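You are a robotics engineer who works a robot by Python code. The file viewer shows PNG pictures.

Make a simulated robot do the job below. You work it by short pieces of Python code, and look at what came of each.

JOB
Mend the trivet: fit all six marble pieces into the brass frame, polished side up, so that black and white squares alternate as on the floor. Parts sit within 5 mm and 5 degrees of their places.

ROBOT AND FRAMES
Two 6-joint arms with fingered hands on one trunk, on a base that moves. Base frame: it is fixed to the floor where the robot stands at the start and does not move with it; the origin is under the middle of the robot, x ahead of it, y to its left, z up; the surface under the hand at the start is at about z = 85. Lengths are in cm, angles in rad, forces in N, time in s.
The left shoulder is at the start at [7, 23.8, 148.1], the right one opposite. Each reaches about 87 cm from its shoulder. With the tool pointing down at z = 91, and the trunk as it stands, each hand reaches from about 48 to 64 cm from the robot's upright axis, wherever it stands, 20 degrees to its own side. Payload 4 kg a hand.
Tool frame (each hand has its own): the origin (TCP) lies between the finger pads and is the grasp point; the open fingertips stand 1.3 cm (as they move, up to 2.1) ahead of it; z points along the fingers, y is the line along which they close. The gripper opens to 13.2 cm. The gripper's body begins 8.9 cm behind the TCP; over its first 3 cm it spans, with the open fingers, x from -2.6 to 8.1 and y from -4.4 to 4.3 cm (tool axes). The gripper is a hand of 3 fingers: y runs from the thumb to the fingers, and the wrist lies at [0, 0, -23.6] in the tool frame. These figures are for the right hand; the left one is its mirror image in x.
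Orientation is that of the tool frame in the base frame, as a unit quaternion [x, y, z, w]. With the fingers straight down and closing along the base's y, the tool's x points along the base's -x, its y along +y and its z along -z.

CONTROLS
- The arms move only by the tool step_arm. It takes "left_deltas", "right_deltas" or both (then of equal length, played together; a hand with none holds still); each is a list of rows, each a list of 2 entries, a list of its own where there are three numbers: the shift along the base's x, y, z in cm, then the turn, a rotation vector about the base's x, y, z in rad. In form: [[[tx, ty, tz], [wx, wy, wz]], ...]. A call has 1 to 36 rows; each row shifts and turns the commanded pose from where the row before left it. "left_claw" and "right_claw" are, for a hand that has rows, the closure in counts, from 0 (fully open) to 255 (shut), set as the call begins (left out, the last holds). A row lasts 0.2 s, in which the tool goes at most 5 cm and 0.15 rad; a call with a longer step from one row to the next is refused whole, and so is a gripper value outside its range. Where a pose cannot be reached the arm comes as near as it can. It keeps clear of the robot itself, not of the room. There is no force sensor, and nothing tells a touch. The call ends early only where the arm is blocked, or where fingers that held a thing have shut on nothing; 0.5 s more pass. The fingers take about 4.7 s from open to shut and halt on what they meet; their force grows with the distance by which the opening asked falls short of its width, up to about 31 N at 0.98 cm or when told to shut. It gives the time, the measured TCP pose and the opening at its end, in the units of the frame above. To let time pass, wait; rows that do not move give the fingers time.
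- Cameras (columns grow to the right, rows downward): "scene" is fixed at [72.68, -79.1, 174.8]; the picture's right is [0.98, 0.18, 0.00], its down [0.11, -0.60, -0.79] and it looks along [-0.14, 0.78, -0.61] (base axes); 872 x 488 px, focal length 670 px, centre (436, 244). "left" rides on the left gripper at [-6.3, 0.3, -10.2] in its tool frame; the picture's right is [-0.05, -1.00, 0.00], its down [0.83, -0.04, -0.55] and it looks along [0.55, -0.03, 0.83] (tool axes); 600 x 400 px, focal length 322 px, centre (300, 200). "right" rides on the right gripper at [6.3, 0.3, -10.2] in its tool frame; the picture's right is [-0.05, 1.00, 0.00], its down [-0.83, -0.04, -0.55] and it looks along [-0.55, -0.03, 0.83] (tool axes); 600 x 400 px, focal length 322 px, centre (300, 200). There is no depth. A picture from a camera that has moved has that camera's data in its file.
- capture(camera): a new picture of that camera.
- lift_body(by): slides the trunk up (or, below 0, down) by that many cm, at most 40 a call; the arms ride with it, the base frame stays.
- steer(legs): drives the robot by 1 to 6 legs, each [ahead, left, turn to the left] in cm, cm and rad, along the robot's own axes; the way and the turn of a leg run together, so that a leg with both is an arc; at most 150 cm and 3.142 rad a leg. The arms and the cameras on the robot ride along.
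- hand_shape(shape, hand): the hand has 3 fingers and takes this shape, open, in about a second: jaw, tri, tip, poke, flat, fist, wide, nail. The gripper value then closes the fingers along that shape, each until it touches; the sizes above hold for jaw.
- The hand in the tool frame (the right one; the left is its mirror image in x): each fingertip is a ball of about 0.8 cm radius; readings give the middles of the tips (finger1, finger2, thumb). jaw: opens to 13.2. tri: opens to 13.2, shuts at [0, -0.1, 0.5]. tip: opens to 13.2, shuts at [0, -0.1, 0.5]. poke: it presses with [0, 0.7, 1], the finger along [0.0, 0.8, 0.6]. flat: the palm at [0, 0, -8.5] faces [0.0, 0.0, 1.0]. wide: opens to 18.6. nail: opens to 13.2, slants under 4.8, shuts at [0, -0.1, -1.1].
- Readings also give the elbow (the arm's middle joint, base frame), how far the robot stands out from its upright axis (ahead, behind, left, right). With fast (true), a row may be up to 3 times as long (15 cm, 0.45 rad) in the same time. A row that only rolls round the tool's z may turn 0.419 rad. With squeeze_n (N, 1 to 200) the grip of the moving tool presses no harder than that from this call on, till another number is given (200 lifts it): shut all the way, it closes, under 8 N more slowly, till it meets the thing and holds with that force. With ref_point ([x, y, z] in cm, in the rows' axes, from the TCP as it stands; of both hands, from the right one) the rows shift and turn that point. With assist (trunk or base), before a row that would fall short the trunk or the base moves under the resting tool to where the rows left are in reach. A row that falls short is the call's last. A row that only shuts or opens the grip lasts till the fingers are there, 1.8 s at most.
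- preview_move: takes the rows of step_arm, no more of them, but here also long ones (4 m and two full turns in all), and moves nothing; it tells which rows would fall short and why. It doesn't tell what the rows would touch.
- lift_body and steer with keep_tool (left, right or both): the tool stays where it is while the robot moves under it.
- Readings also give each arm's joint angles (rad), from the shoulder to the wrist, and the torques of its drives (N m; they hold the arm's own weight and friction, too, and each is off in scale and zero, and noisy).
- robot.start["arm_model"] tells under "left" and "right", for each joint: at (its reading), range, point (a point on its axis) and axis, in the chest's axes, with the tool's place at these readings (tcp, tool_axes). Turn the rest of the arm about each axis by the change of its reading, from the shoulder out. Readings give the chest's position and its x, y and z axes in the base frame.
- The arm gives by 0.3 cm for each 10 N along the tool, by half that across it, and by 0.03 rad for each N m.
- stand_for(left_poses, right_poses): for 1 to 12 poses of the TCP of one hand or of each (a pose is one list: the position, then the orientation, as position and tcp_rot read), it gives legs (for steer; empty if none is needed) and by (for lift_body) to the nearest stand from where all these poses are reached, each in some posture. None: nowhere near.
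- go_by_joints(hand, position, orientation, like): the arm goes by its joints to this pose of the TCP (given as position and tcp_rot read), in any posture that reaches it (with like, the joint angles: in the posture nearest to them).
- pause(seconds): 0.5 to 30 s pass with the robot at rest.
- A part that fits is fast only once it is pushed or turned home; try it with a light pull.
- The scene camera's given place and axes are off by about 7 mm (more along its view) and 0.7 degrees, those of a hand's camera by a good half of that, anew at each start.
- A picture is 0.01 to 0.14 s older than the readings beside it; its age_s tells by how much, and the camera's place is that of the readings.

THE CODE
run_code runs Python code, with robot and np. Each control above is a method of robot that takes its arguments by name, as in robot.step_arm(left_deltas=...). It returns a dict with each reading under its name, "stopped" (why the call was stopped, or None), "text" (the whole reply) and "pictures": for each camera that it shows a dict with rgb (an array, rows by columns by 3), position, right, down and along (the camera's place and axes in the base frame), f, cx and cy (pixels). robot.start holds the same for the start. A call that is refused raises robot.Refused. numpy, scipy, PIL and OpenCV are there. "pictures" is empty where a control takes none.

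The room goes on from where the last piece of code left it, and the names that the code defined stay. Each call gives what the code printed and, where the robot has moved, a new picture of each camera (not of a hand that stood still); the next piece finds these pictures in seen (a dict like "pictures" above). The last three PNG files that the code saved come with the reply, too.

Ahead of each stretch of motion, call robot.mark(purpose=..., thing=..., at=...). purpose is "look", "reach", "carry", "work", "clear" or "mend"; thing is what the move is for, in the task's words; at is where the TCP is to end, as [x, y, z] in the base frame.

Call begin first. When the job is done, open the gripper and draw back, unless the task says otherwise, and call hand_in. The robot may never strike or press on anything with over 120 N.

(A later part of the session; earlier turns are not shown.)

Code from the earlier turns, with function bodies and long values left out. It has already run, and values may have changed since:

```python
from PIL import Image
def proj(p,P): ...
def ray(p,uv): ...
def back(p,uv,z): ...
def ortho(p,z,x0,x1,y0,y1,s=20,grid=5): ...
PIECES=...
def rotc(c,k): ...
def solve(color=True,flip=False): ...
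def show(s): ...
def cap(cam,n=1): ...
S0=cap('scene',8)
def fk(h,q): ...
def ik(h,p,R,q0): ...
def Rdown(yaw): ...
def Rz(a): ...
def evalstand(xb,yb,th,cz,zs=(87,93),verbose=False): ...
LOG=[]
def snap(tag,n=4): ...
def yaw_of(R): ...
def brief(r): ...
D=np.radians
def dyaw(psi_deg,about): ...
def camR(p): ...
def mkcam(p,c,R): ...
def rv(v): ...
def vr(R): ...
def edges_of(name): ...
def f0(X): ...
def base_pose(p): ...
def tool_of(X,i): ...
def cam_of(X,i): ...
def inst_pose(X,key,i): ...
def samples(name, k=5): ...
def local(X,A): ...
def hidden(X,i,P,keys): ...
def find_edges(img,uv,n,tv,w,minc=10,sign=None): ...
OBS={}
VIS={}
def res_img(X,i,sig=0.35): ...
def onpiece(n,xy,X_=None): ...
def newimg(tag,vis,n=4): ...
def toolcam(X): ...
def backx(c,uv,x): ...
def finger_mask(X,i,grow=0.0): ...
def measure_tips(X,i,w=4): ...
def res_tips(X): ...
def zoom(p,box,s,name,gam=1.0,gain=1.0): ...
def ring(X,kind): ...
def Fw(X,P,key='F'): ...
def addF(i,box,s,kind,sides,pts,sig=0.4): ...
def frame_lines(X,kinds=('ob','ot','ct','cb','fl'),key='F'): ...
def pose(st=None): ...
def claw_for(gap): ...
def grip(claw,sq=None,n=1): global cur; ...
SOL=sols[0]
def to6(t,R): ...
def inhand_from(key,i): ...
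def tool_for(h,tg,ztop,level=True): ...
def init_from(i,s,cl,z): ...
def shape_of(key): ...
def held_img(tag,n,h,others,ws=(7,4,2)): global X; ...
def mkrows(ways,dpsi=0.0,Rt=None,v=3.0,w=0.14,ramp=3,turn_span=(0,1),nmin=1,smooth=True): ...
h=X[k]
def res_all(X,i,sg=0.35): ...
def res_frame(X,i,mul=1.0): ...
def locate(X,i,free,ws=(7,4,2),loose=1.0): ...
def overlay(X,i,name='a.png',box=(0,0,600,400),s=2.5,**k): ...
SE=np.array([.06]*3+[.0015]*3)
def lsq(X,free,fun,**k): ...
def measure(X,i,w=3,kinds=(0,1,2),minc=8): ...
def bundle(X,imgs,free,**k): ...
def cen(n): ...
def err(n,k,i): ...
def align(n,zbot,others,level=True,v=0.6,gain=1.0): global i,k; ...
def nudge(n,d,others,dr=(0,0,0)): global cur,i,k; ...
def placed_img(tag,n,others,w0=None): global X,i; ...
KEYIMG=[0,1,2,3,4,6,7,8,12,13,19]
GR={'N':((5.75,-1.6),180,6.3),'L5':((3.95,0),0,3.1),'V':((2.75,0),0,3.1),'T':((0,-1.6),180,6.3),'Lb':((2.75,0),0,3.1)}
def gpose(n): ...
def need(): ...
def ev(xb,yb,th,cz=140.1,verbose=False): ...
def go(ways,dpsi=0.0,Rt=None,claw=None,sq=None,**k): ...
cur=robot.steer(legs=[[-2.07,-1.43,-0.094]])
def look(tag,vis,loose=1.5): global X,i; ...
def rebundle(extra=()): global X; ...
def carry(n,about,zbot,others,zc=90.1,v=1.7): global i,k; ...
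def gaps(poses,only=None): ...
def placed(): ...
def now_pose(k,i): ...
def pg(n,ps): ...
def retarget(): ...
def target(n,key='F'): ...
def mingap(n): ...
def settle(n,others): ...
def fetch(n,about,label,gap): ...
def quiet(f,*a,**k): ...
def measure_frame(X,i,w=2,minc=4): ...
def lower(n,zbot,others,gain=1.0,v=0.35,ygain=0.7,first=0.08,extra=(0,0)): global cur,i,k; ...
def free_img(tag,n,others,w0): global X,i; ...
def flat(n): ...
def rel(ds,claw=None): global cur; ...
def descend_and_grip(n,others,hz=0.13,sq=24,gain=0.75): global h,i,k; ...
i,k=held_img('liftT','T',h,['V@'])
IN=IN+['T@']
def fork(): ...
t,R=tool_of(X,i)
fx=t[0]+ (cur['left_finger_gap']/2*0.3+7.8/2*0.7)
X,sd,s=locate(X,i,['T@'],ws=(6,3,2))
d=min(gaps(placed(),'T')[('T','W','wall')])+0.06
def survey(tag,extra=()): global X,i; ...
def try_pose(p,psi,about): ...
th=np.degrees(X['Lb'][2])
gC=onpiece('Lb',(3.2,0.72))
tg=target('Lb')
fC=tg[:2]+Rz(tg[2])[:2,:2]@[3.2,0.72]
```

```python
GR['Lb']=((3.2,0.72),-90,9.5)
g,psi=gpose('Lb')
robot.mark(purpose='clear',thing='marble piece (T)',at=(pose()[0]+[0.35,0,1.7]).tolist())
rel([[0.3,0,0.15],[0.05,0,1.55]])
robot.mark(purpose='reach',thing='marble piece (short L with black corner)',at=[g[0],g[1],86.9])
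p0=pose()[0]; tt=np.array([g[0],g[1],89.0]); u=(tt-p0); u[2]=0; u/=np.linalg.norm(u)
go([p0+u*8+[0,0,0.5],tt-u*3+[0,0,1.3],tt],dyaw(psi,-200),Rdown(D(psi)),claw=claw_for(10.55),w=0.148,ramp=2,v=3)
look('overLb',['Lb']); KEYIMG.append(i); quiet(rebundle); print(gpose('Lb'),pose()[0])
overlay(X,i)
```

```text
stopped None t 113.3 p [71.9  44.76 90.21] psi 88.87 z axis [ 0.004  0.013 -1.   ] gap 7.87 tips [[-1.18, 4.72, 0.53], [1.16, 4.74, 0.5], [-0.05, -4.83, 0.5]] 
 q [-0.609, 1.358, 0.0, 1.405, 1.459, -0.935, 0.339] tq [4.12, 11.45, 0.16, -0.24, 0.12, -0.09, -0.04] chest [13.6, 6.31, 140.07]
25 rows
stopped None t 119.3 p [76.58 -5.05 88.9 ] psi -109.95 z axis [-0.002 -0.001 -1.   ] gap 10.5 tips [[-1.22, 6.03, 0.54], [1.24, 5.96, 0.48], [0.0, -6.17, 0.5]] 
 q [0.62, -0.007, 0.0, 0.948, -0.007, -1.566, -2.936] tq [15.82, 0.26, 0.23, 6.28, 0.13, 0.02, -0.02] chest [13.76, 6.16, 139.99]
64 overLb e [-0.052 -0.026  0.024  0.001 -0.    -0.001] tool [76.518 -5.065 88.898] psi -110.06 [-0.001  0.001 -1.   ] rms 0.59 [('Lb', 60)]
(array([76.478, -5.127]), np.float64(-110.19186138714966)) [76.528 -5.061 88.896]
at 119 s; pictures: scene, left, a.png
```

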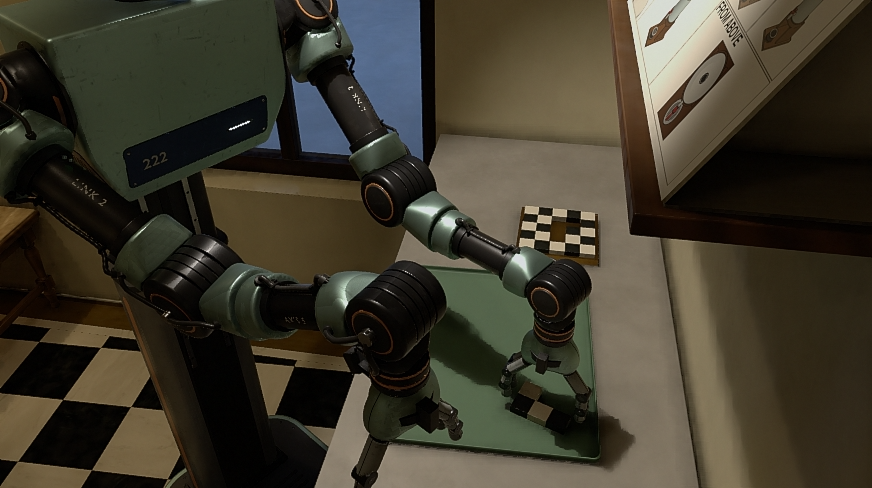

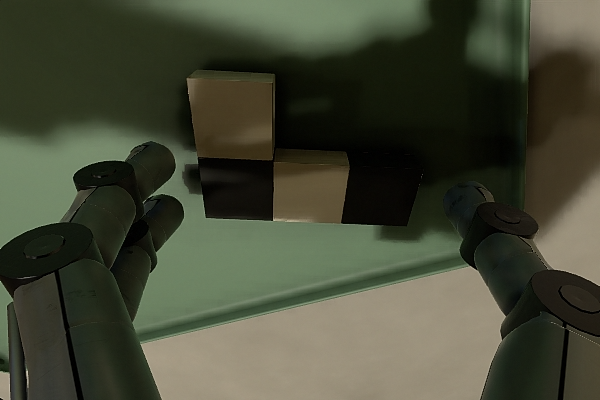

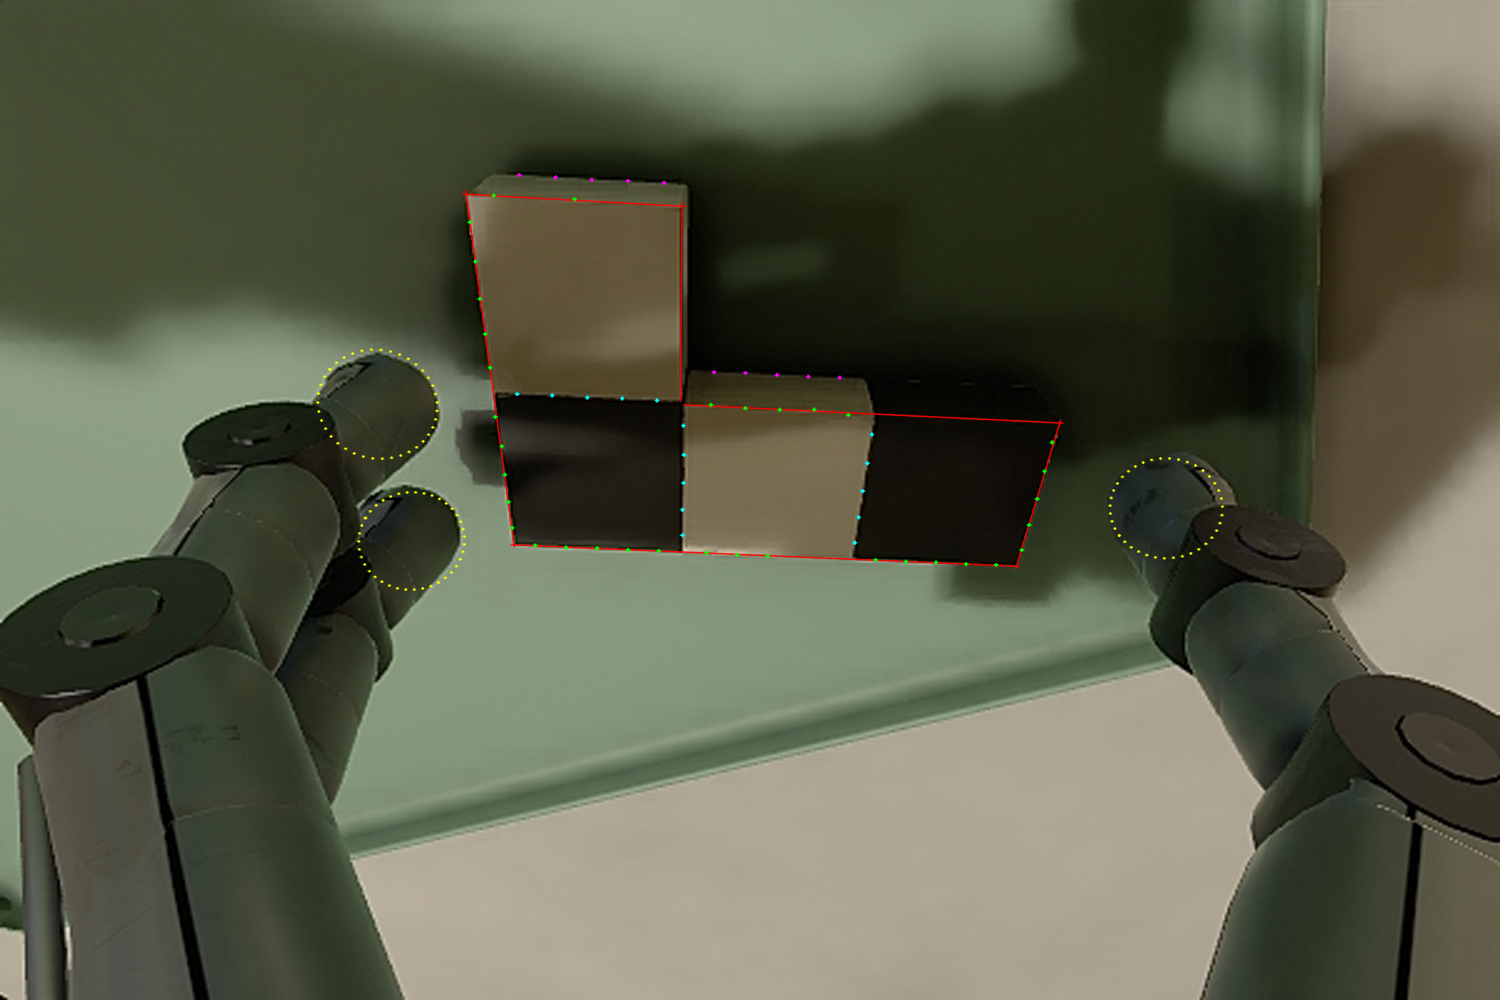

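```python
descend_and_grip('Lb',[],hz=0.08,gain=0.6,sq=23)
t,R=tool_for(h,target('Lb'),89.9,False)
robot.mark(purpose='carry',thing='marble piece (short L with black corner)',at=[t[0],t[1],89.1])
go([pose()[0]+[0,0,1.2]],v=0.62)
i,k=held_img('liftLb','Lb',h,[]); print(X[k]-h); overlay(X,i)
```

```text
3 rows
stopped None t 120.2 p [76.43 -5.18 86.92] psi -110.52 z axis [ 0.003  0.002 -1.   ] gap 10.5 tips [[-1.22, 6.03, 0.54], [1.24, 5.96, 0.48], [0.0, -6.17, 0.5]] 
 q [0.623, -0.01, 0.0, 0.88, -0.014, -1.496, -2.941] tq [15.62, -0.27, 0.17, 6.67, -0.02, 0.01, 0.0] chest [13.76, 6.16, 139.98]
65 at Lb e [ 0.018 -0.005  0.014 -0.     0.    -0.002] tool [76.377 -5.103 86.906] psi -110.59 [ 0.004  0.003 -1.   ] rms 0.61 [('Lb', 57)]
   grasp point in the tool [-0.013  0.104  0.112]
stopped None t 121.9 p [76.39 -5.16 86.88] psi -110.52 z axis [ 0.006  0.002 -1.   ] gap 8.77 tips [[-1.23, 5.2, 0.51], [1.22, 5.11, 0.47], [-0.03, -5.42, 0.44]] 
 q [0.625, -0.01, 0.0, 0.878, -0.014, -1.494, -2.941] tq [15.08, -0.21, 0.22, 6.39, 0.04, -0.1, 0.02] chest [13.77, 6.16, 139.98]
66 grip Lb in hand [ 0.764 -3.045  0.106 -0.002 -0.008  1.581] +- [0.01  0.004 0.017 0.003 0.004 0.002] 
   world [73.253 -4.731 86.955 -0.004 -0.001 -0.347] tool [76.374 -5.08  86.867] n [('Lb#66', 47)] rms 0.61
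2 rows
stopped None t 122.6 p [76.34 -5.17 88.18] psi -110.52 z axis [ 0.006  0.002 -1.   ] gap 8.76 tips [[-1.23, 5.2, 0.51], [1.25, 5.15, 0.52], [-0.03, -5.42, 0.44]] 
 q [0.613, -0.01, 0.0, 0.935, -0.016, -1.541, -2.941] tq [16.58, -0.52, 0.2, 6.62, -0.04, -0.03, 0.02] chest [13.76, 6.17, 139.98]
67 liftLb in hand [ 0.768 -3.043  0.097 -0.003 -0.008  1.582] +- [0.01  0.005 0.016 0.003 0.003 0.002] 
   world [73.206 -4.789 88.228 -0.004 -0.001 -0.347] tool [76.326 -5.134 88.151] n [('Lb#67', 50)] rms 0.64
[ 0.003  0.002 -0.009 -0.001 -0.     0.   ]
at 123 s; pictures: scene, left, a.png
```

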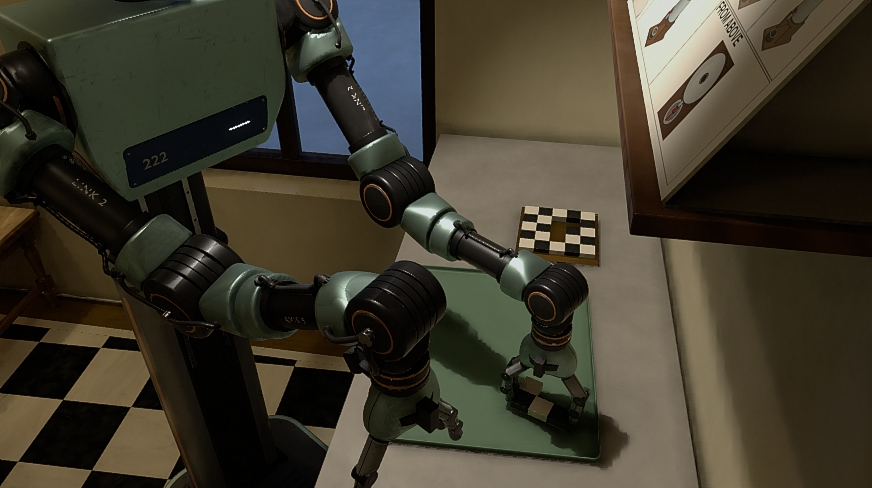

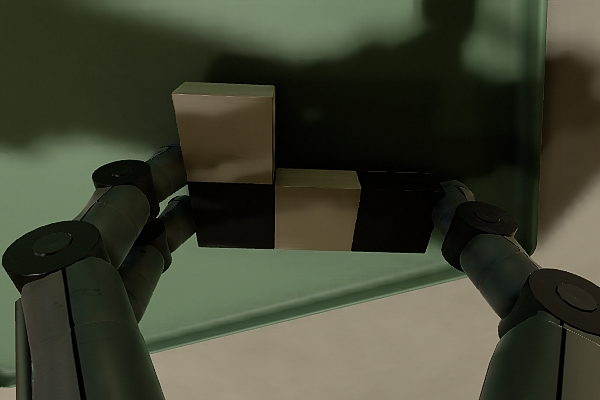

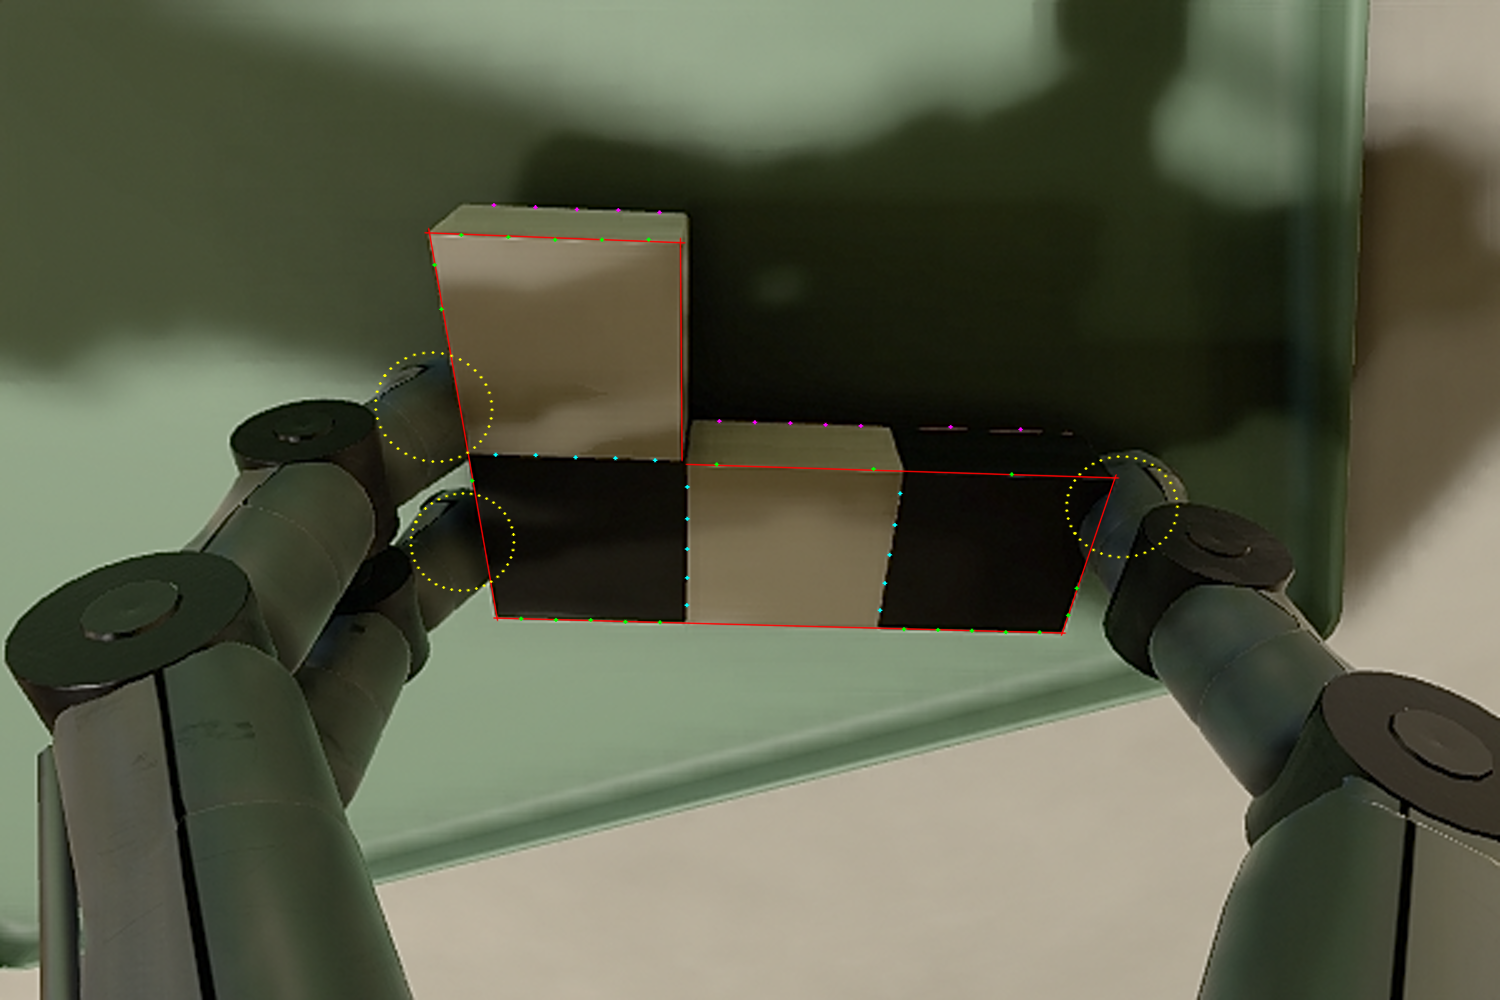

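```python
h=X[k].copy()
go([[77.1,19,88.7]],D(160),v=1.5,w=0.14)
i,k=held_img('midLb','Lb',h,IN); print(X[k]-h)
if np.abs(X[k]-h)[:3].max()<0.07 and np.abs(X[k]-h)[3:].max()<0.025 and not cur['stopped']:
    t,R=tool_for(X[k],target('Lb'),88.12+X['th'],True); p0=pose()[0]; u=t-p0; u[2]=0; u/=np.linalg.norm(u)
    b=p0+8*u; b[2]=89.9; c=t-3*u; c[2]=89.9
    go([b,c,t],dyaw(np.degrees(yaw_of(R)),130),R,v=1.5,w=0.13,ramp=4)
    i,k=held_img('overF Lb','Lb',X[k],IN); print(X[k]-h)
    KEYIMG.append(i); quiet(rebundle); retarget(); err('Lb',k,i); pg('Lb',now_pose(k,i)); pg('Lb',target('Lb'))
overlay(X,i)
```

```text
22 rows
stopped None t 127.9 p [77.23 19.1  88.71] psi 49.44 z axis [-0.005  0.002 -1.   ] gap 8.76 tips [[-1.23, 5.2, 0.51], [1.15, 5.1, 0.51], [-0.03, -5.42, 0.44]] 
 q [0.232, 0.518, 0.0, 1.356, 0.504, -1.62, -0.258] tq [10.3, 7.39, 0.15, 6.39, 0.09, -0.02, 0.02] chest [13.73, 6.27, 140.15]
68 midLb in hand [ 0.741 -3.039  0.145 -0.01  -0.013  1.577] +- [0.01  0.005 0.017 0.003 0.003 0.002] 
   world [80.    17.739 88.83   0.003 -0.009  2.44 ] tool [77.207 19.15  88.705] n [('Lb#68', 59), ('La@', 12)] rms 0.51
[-0.026  0.004  0.048 -0.007 -0.004 -0.005]
21 rows
stopped None t 132.4 p [78.17 44.94 89.44] psi 179.20 z axis [ 0.004 -0.012 -1.   ] gap 8.76 tips [[-1.23, 5.2, 0.51], [1.15, 5.1, 0.51], [-0.03, -5.42, 0.44]] 
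 q [-0.059, 1.044, 0.0, 1.065, 1.14, -1.262, 1.651] tq [6.31, 14.54, 0.18, 2.83, -0.07, -0.07, 0.05] chest [13.47, 6.39, 140.07]
69 overF Lb in hand [ 0.759 -3.033  0.11  -0.012 -0.006  1.571] +- [0.014 0.005 0.021 0.003 0.003 0.002] 
   world [77.46  48.035 89.531 -0.002  0.001 -1.584] tool [78.179 44.991 89.468] n [('Lb#69', 57), ('La@', 26), ('N@', 44), ('L5@', 21), ('V@', 25), ('T@', 40)] rms 0.61
[-0.009  0.01   0.013 -0.008  0.002 -0.011]
   ERR dx 0.096 dy -0.087  dyaw -0.14 deg  tilt [-0.001  0.001]  bottom z 88.02..88.04
   gaps(mm) {'N:L5': (2.4, 2.8), 'W:T': (2.3, 3.0), 'S:N': (0.9, 1.2), 'E:N': (0.2, 1.3), 'S:La': (0.6, 1.0)}
   gaps(mm) {'N:L5': (1.6, 1.8), 'W:T': (1.3, 2.2), 'S:N': (1.8, 2.1), 'E:N': (1.3, 2.2), 'S:La': (1.5, 1.8)}
at 132 s; pictures: scene, left, a.png
```

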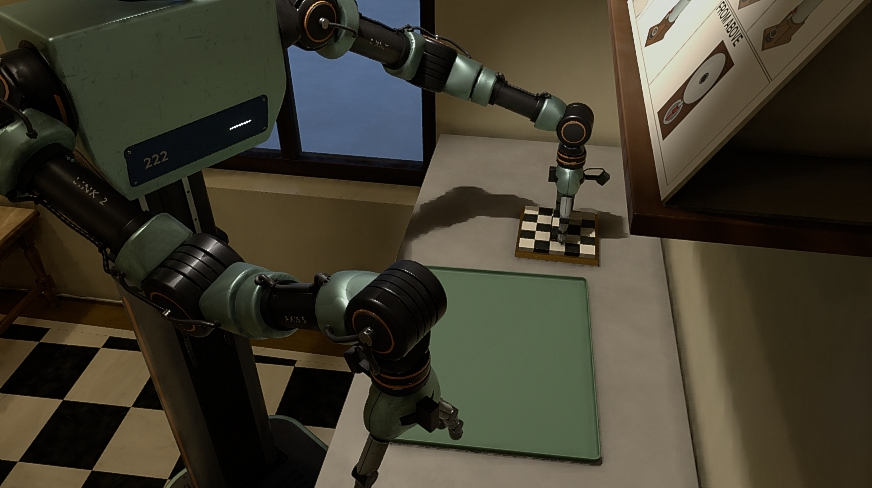

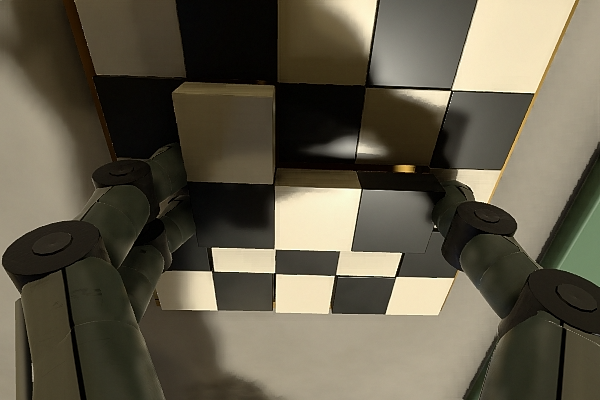

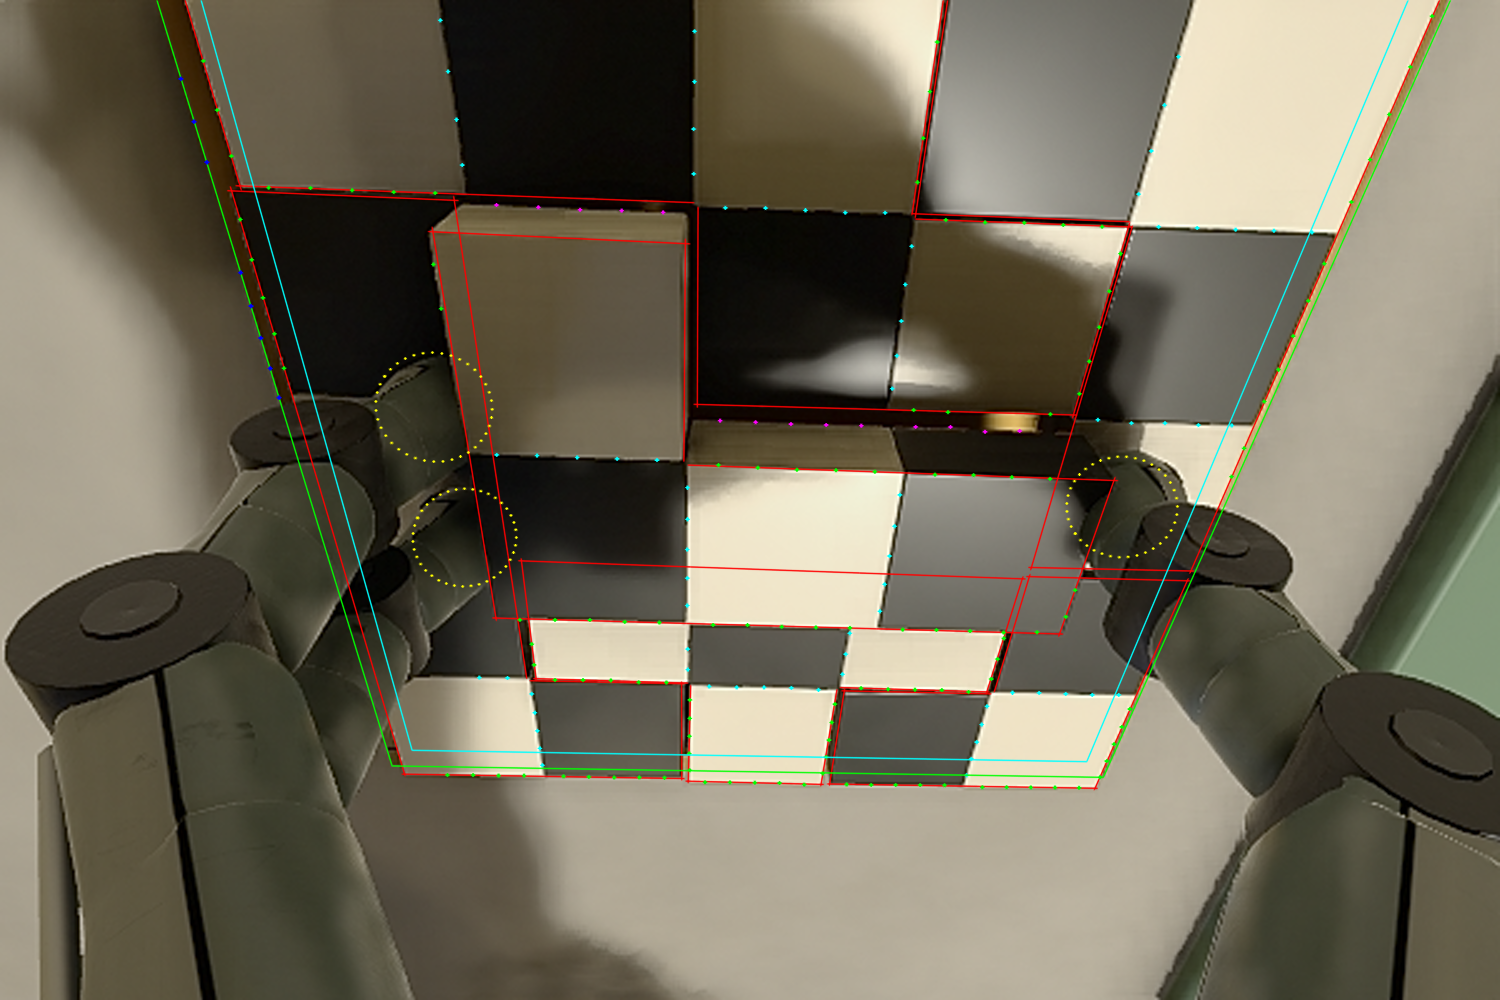

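```python
e,da=lower('Lb',87.86,IN,extra=(0,0.04),gain=0.6,ygain=0.0,first=0.2)
```

```text
stopped None t 133.1 p [78.14 45.   89.27] psi 179.09 z axis [ 0.006 -0.012 -1.   ] gap 8.74 tips [[-1.23, 5.2, 0.51], [1.15, 5.1, 0.51], [-0.03, -5.42, 0.44]] 
 q [-0.065, 1.044, 0.0, 1.066, 1.14, -1.258, 1.651] tq [5.59, 14.64, 0.22, 2.73, 0.03, 0.1, 0.01] chest [13.47, 6.39, 140.08]
70 lower Lb in hand [ 0.753 -3.036  0.121 -0.012 -0.005  1.571] +- [0.014 0.005 0.021 0.003 0.003 0.002] 
   world [77.334 48.11  89.409  0.     0.    -1.586] tool [78.041 45.061 89.329] n [('Lb#70', 56), ('La@', 26), ('N@', 43), ('L5@', 21), ('V@', 25), ('T@', 39)] rms 0.57
   asked [-0.057  0.076 -0.168] [0. 0. 0.] got [-0.133  0.074 -0.139] [ 0.002  0.    -0.002]
   ERR dx -0.035 dy -0.010  dyaw -0.22 deg  tilt [0. 0.]  bottom z 87.89..87.89
   gaps(mm) {'N:L5': (1.6, 2.1), 'W:T': (1.1, 1.6), 'S:N': (1.6, 2.0), 'E:N': (1.5, 2.7), 'S:La': (1.4, 1.8)}
at 133 s; pictures: scene
```

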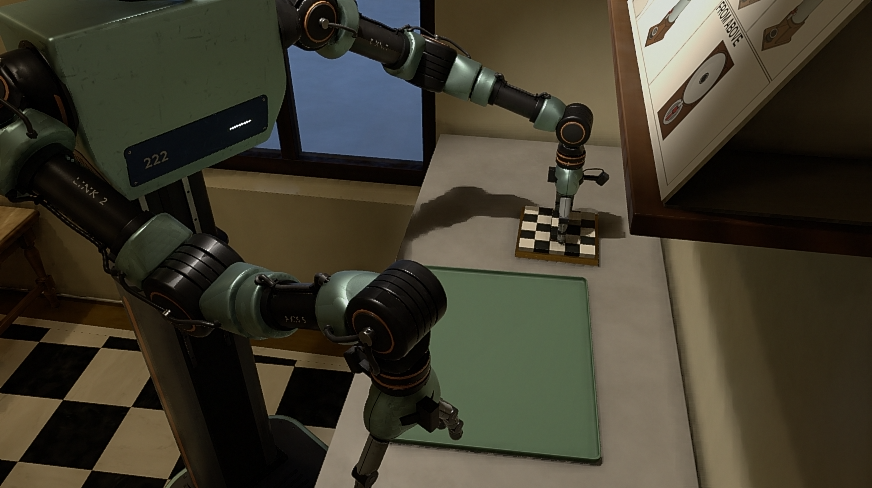

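```python
e,da=nudge('Lb',[0.025,0.03,-0.16],IN); pg('Lb',now_pose(k,i))
gp=gaps(dict(placed(),Lb=now_pose(k,i)),'Lb')
if min(min(v) for v in gp.values())>0.085 and min(gp[('Lb','S','La')])>0.12:
    robot.mark(purpose='clear',thing='marble piece (short L with black corner)',at=(pose()[0]+[0,0,3]).tolist())
    grip(claw_for(10.3))
    kk=placed_img('Lb down','Lb',IN); pg('Lb',X[kk][[0,1,5]]); overlay(X,i)
```

```text
stopped None t 133.6 p [78.16 44.93 89.24] psi 179.09 z axis [ 0.006 -0.012 -1.   ] gap 8.75 tips [[-1.23, 5.2, 0.51], [1.1, 5.15, 0.51], [-0.03, -5.42, 0.44]] 
 q [-0.058, 1.037, 0.0, 1.058, 1.133, -1.258, 1.644] tq [5.81, 14.9, 0.17, 2.92, -0.01, -0.04, 0.05] chest [13.47, 6.37, 140.08]
71 nudge Lb in hand [ 0.754 -3.036  0.12  -0.013 -0.006  1.571] +- [0.014 0.005 0.021 0.003 0.003 0.002] 
   world [77.392 48.113 89.249 -0.     0.001 -1.586] tool [78.101 45.066 89.172] n [('Lb#71', 56), ('La@', 25), ('N@', 45), ('L5@', 21), ('V@', 25), ('T@', 42)] rms 0.61
   asked [ 0.025  0.03  -0.16 ] [0 0 0] got [ 0.06   0.004 -0.157] [-0. -0.  0.]
   ERR dx 0.023 dy -0.006  dyaw -0.22 deg  tilt [-0.     0.001]  bottom z 87.73..87.74
   gaps(mm) {'N:L5': (1.6, 2.1), 'W:T': (1.7, 2.2), 'S:N': (1.6, 2.0), 'E:N': (0.9, 2.2), 'S:La': (1.4, 1.8)}
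stopped None t 134.9 p [78.14 44.94 89.27] psi 179.09 z axis [ 0.006 -0.012 -1.   ] gap 10.29 tips [[-1.24, 5.86, 0.6], [1.2, 5.88, 0.55], [0.01, -6.14, 0.37]] 
 q [-0.058, 1.038, 0.0, 1.058, 1.133, -1.258, 1.646] tq [5.45, 14.33, 0.21, 2.41, 0.04, 0.03, 0.01] chest [13.45, 6.36, 140.08]
72 Lb down [77.391 47.966 87.761 -0.001  0.076  4.725] [0.012 0.007 0.021 0.005 0.008 0.002] tool [78.074 45.069 89.204] [('Lb!72', 50), ('La@', 29), ('N@', 60), ('L5@', 28), ('V@', 26), ('T@', 65)] rms 0.90
   ERR dx -0.029 dy -0.133  dyaw 1.33 deg  tilt [-0.001  0.076]  bottom z 85.89..86.37
   gaps(mm) {'N:L5': (2.2, 3.5), 'W:T': (1.2, 4.4), 'S:N': (1.0, 1.4), 'E:N': (-0.0, 1.3), 'S:La': (-0.1, 0.4)}
at 135 s; pictures: scene, left, a.png
```

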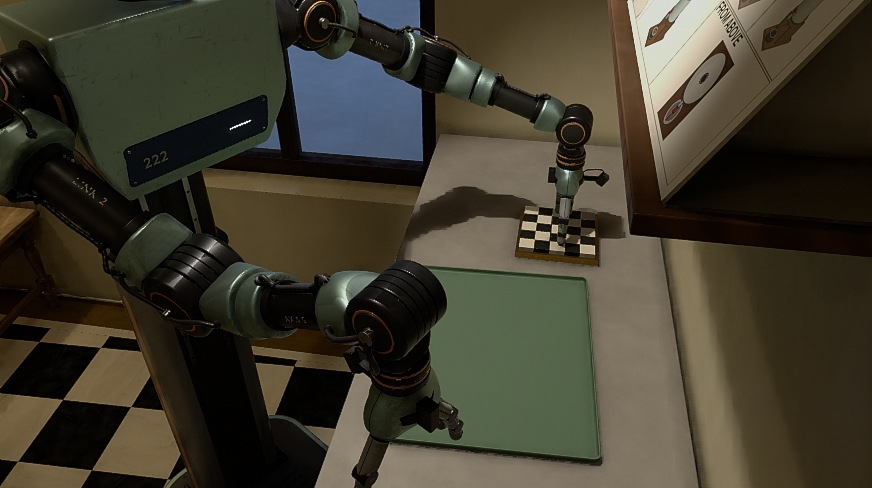

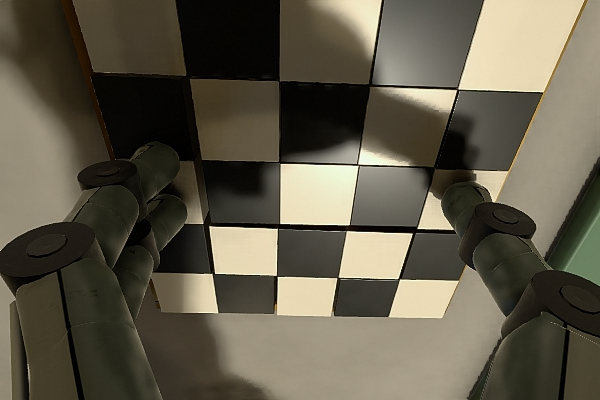

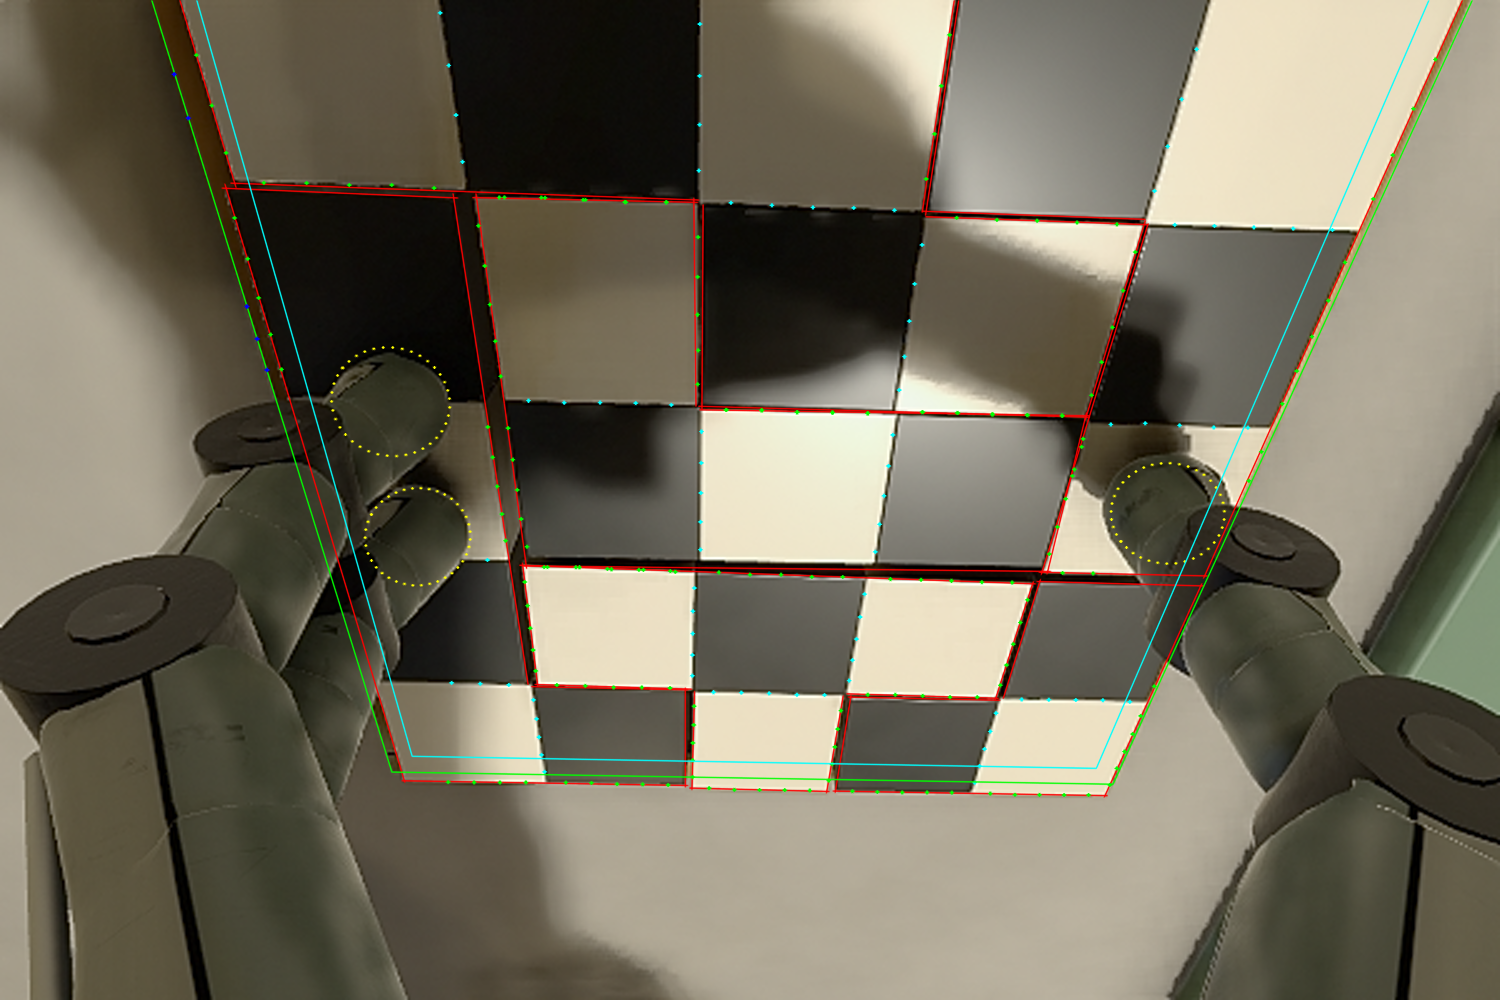

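```python
i_last=i
fork(); VIS[i_last]=IN+['Lb@']; X['Lb@']=np.array([77.42,47.98,4.722]); IN=IN+['Lb@']
X,sd,s=locate(X,i_last,['e%d'%i_last]+IN,ws=(3,2)); KEYIMG.append(i_last)
robot.mark(purpose='clear',thing='trivet',at=[66,30,98])
p0=pose()[0]
go([p0+[0,0,1.5],[77.0,41.5,94.0]],v=2.0,ramp=2)
survey('final1'); KEYIMG.append(i)
overlay(X,i,'a.png',pts=False); zoom(LOG[i],(0,0,600,400),2.5,'b.png',0.75)
```

```text
5 rows
stopped None t 136.3 p [76.94 41.53 93.97] psi 179.09 z axis [ 0.006 -0.01  -1.   ] gap 10.3 tips [[-1.24, 5.86, 0.6], [1.2, 5.88, 0.55], [0.01, -6.14, 0.37]] 
 q [-0.255, 1.22, 0.0, 1.342, 1.293, -1.234, 1.878] tq [4.97, 14.22, 0.17, 1.7, 0.12, 0.11, 0.01] chest [13.44, 6.35, 140.08]
73 tool [76.884 41.562 93.976] rms 0.66
L5 [71.001 51.411 -0.003] [0.061 0.033 0.005]
   gaps(mm) {'S:Lb': (3.4, 3.4), 'N:wall': (-0.1, 0.5), 'W:wall': (0.9, 1.2), 'E:N': (1.4, 1.5), 'S:T': (1.3, 2.5), 'E:T': (0.1, 0.7)}
V [70.783 38.512 -0.008] [0.062 0.011 0.003]
   gaps(mm) {'N:T': (1.1, 1.9), 'W:wall': (-0.2, -0.2), 'E:T': (0.6, 1.0), 'S:wall': (0.4, 0.4), 'E:La': (2.2, 2.5)}
N [83.826 51.178  4.706] [0.06  0.011 0.001]
   gaps(mm) {'N:wall': (1.8, 1.8), 'W:L5': (1.4, 1.5), 'E:wall': (0.6, 0.7), 'W:Lb': (0.4, 0.8), 'S:La': (0.4, 0.9), 'E:La': (0.4, 0.6), 'N:Lb': (0.7, 0.8)}
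T [74.045 44.898 -1.593] [0.06  0.01  0.002]
   gaps(mm) {'S:V': (1.1, 1.9), 'W:V': (0.6, 1.0), 'E:Lb': (2.1, 4.0), 'N:L5': (1.3, 2.5), 'W:L5': (0.1, 0.7), 'W:wall': (-0.3, 0.1)}
La [83.703 38.439  1.572] [0.06  0.013 0.003]
   gaps(mm) {'S:wall': (-0.1, 0.9), 'E:wall': (0.8, 1.4), 'N:Lb': (0.5, 0.6), 'W:V': (2.2, 2.5), 'N:N': (0.4, 0.9), 'W:N': (0.4, 0.6)}
Lb [77.444 47.968  4.71 ] [0.06  0.01  0.002]
   gaps(mm) {'N:L5': (3.4, 3.4), 'W:T': (2.1, 4.0), 'S:N': (0.7, 0.8), 'E:N': (0.4, 0.8), 'S:La': (0.5, 0.6)}
at 136 s; pictures: scene, left, a.png, b.png
```

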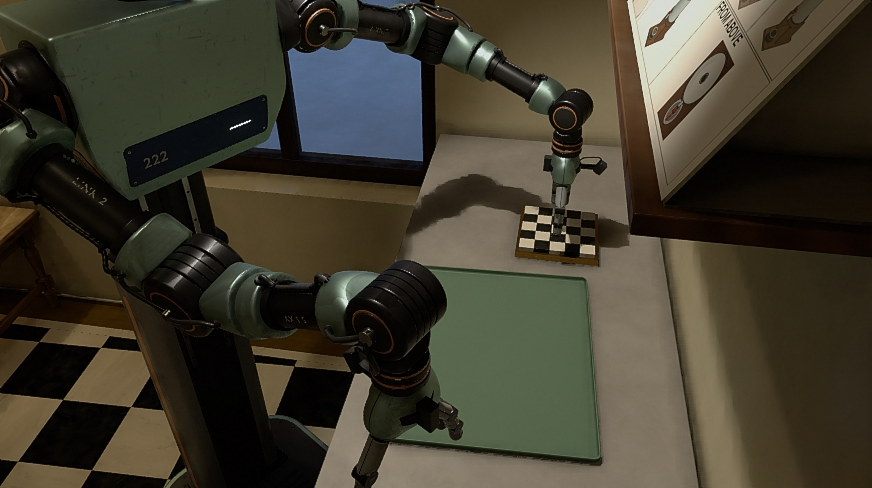

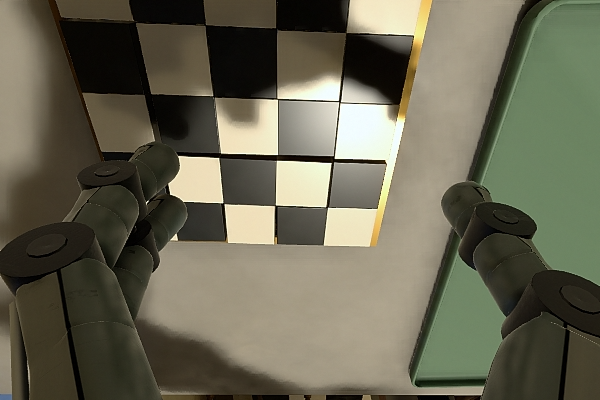

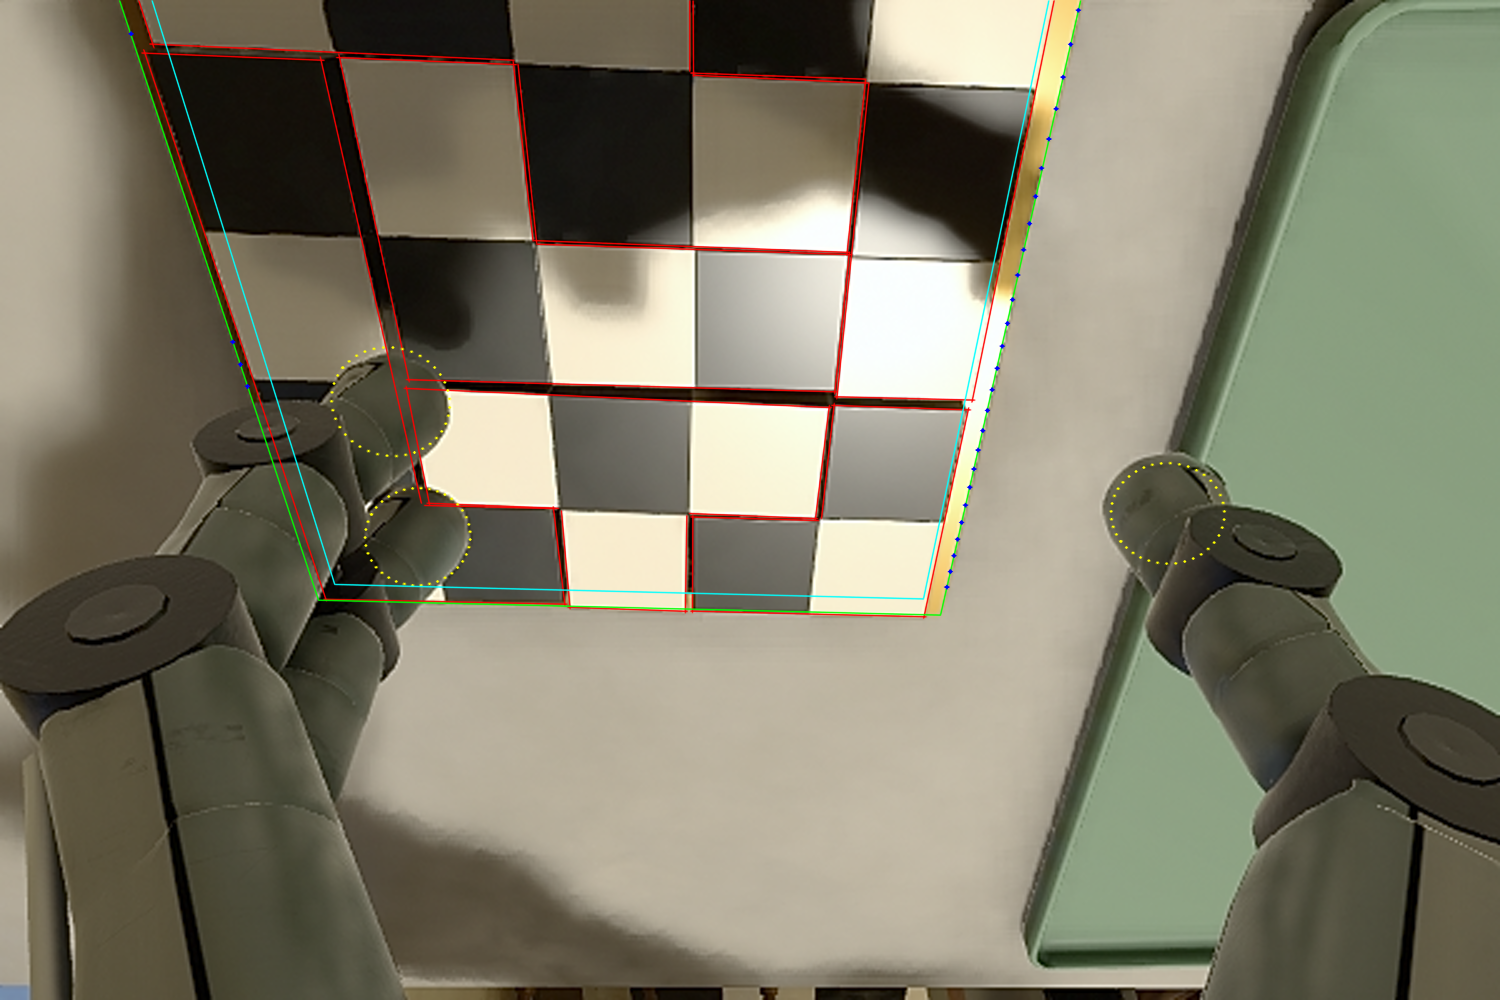

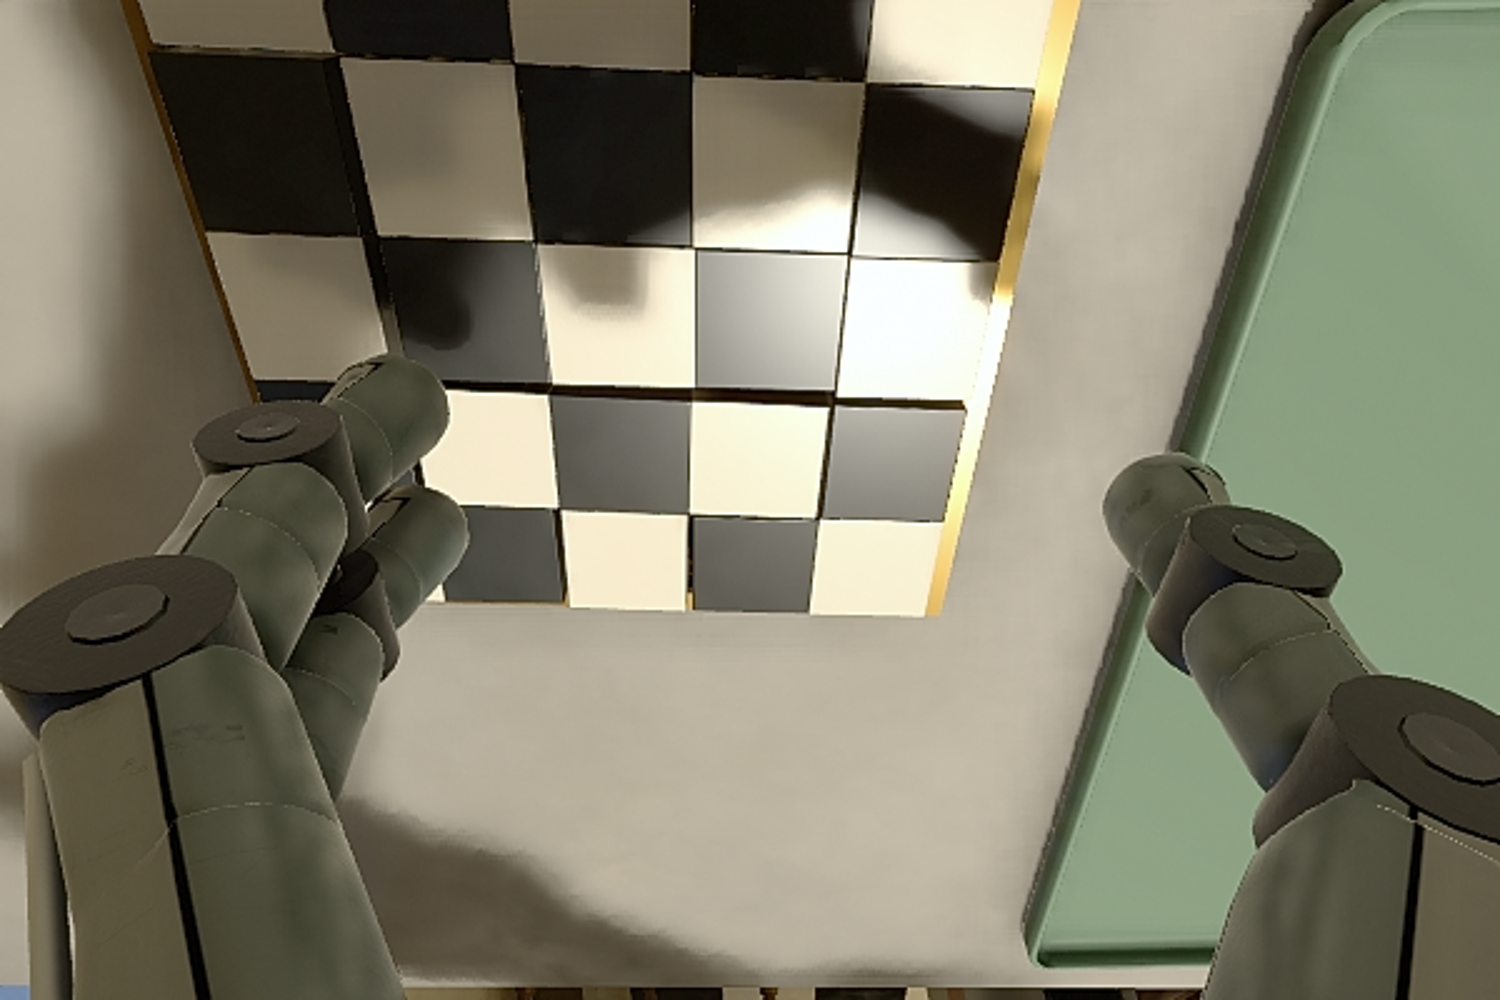

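```python
i_f=i
robot.mark(purpose='clear',thing='trivet',at=[70,24,98])
go([[70,24,98]],claw=0,v=3.5,ramp=2)
js=[i_last,i_f]
for j in js: measure(X,j,2,minc=6)
X,sd,s=lsq(X,['e%d'%j for j in js]+IN,lambda X:np.concatenate([X['e%d'%j]/SE for j in js]+[res_all(X,j) for j in js]))
for n in PIECES:
    Y=dict(X); v=X[n+'@']; Y[n+'!f']=np.array([v[0],v[1],X['zf'],0,0,v[2]]); keep={j:OBS[j] for j in js}
    for j in js: OBS[j]=[((n+'!f' if o[0]==n+'@' else o[0]),)+o[1:] for o in keep[j]]
    Y,sd,s=lsq(Y,[n+'!f'],lambda Y:np.concatenate([res_img(Y,j) for j in js])); OBS.update(keep)
    _,k_,ox,oy,_=SOL[n]; a0=X['F'][2]+k_*np.pi/2; w=Y[n+'!f']; t,R=inst_pose(Y,n+'!f',0); c=np.r_[cen(n),0]
    d=t+R@c-(Fw(X,[(ox-2)*3.2,(oy-2)*3.2,X['zf']])+Rz(a0)@c)
    print(n,'offset mm',(10*d).round(1),'yaw deg %.1f'%np.degrees((w[5]-a0+np.pi)%(2*np.pi)-np.pi),'tilt deg',np.degrees(w[3:5]).round(1))
sc=cap('scene',6); zoom(sc,(495,190,620,290),10,'a.png',0.7)
Image.fromarray(np.hstack([S0['rgb'][190:480,360:640],sc['rgb'][190:480,360:640]])).resize((1400,725),Image.BICUBIC).save('b.png')
```

```text
7 rows
stopped None t 138.1 p [70.   23.9  98.09] psi 179.09 z axis [ 0.006 -0.01  -1.   ] gap 13.17 tips [[-1.16, 7.38, 0.59], [1.21, 7.37, 0.55], [0.03, -7.47, 0.37]] 
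 q [-0.138, 0.991, 0.0, 1.888, 0.981, -1.595, 2.372] tq [5.97, 10.67, 0.24, 3.33, 0.1, 0.11, -0.05] chest [13.51, 6.19, 140.13]
L5 offset mm [ 0.1  0.8 -0.3] yaw deg 0.1 tilt deg [0.1 0.2]
V offset mm [-1.1 -0.5 -0. ] yaw deg 0.1 tilt deg [ 0.  -0.3]
N offset mm [ 0.5 -0.9  0. ] yaw deg 0.1 tilt deg [-0.  -0.1]
T offset mm [-0.7 -0.3  0.2] yaw deg -0.8 tilt deg [ 0.1 -0.1]
La offset mm [ 0.2 -0.5 -0. ] yaw deg 0.4 tilt deg [0.2 0.2]
Lb offset mm [ 1.  -1.4 -0.1] yaw deg 0.4 tilt deg [-0.2  0. ]
at 138 s; pictures: scene, left, a.png, b.png
```

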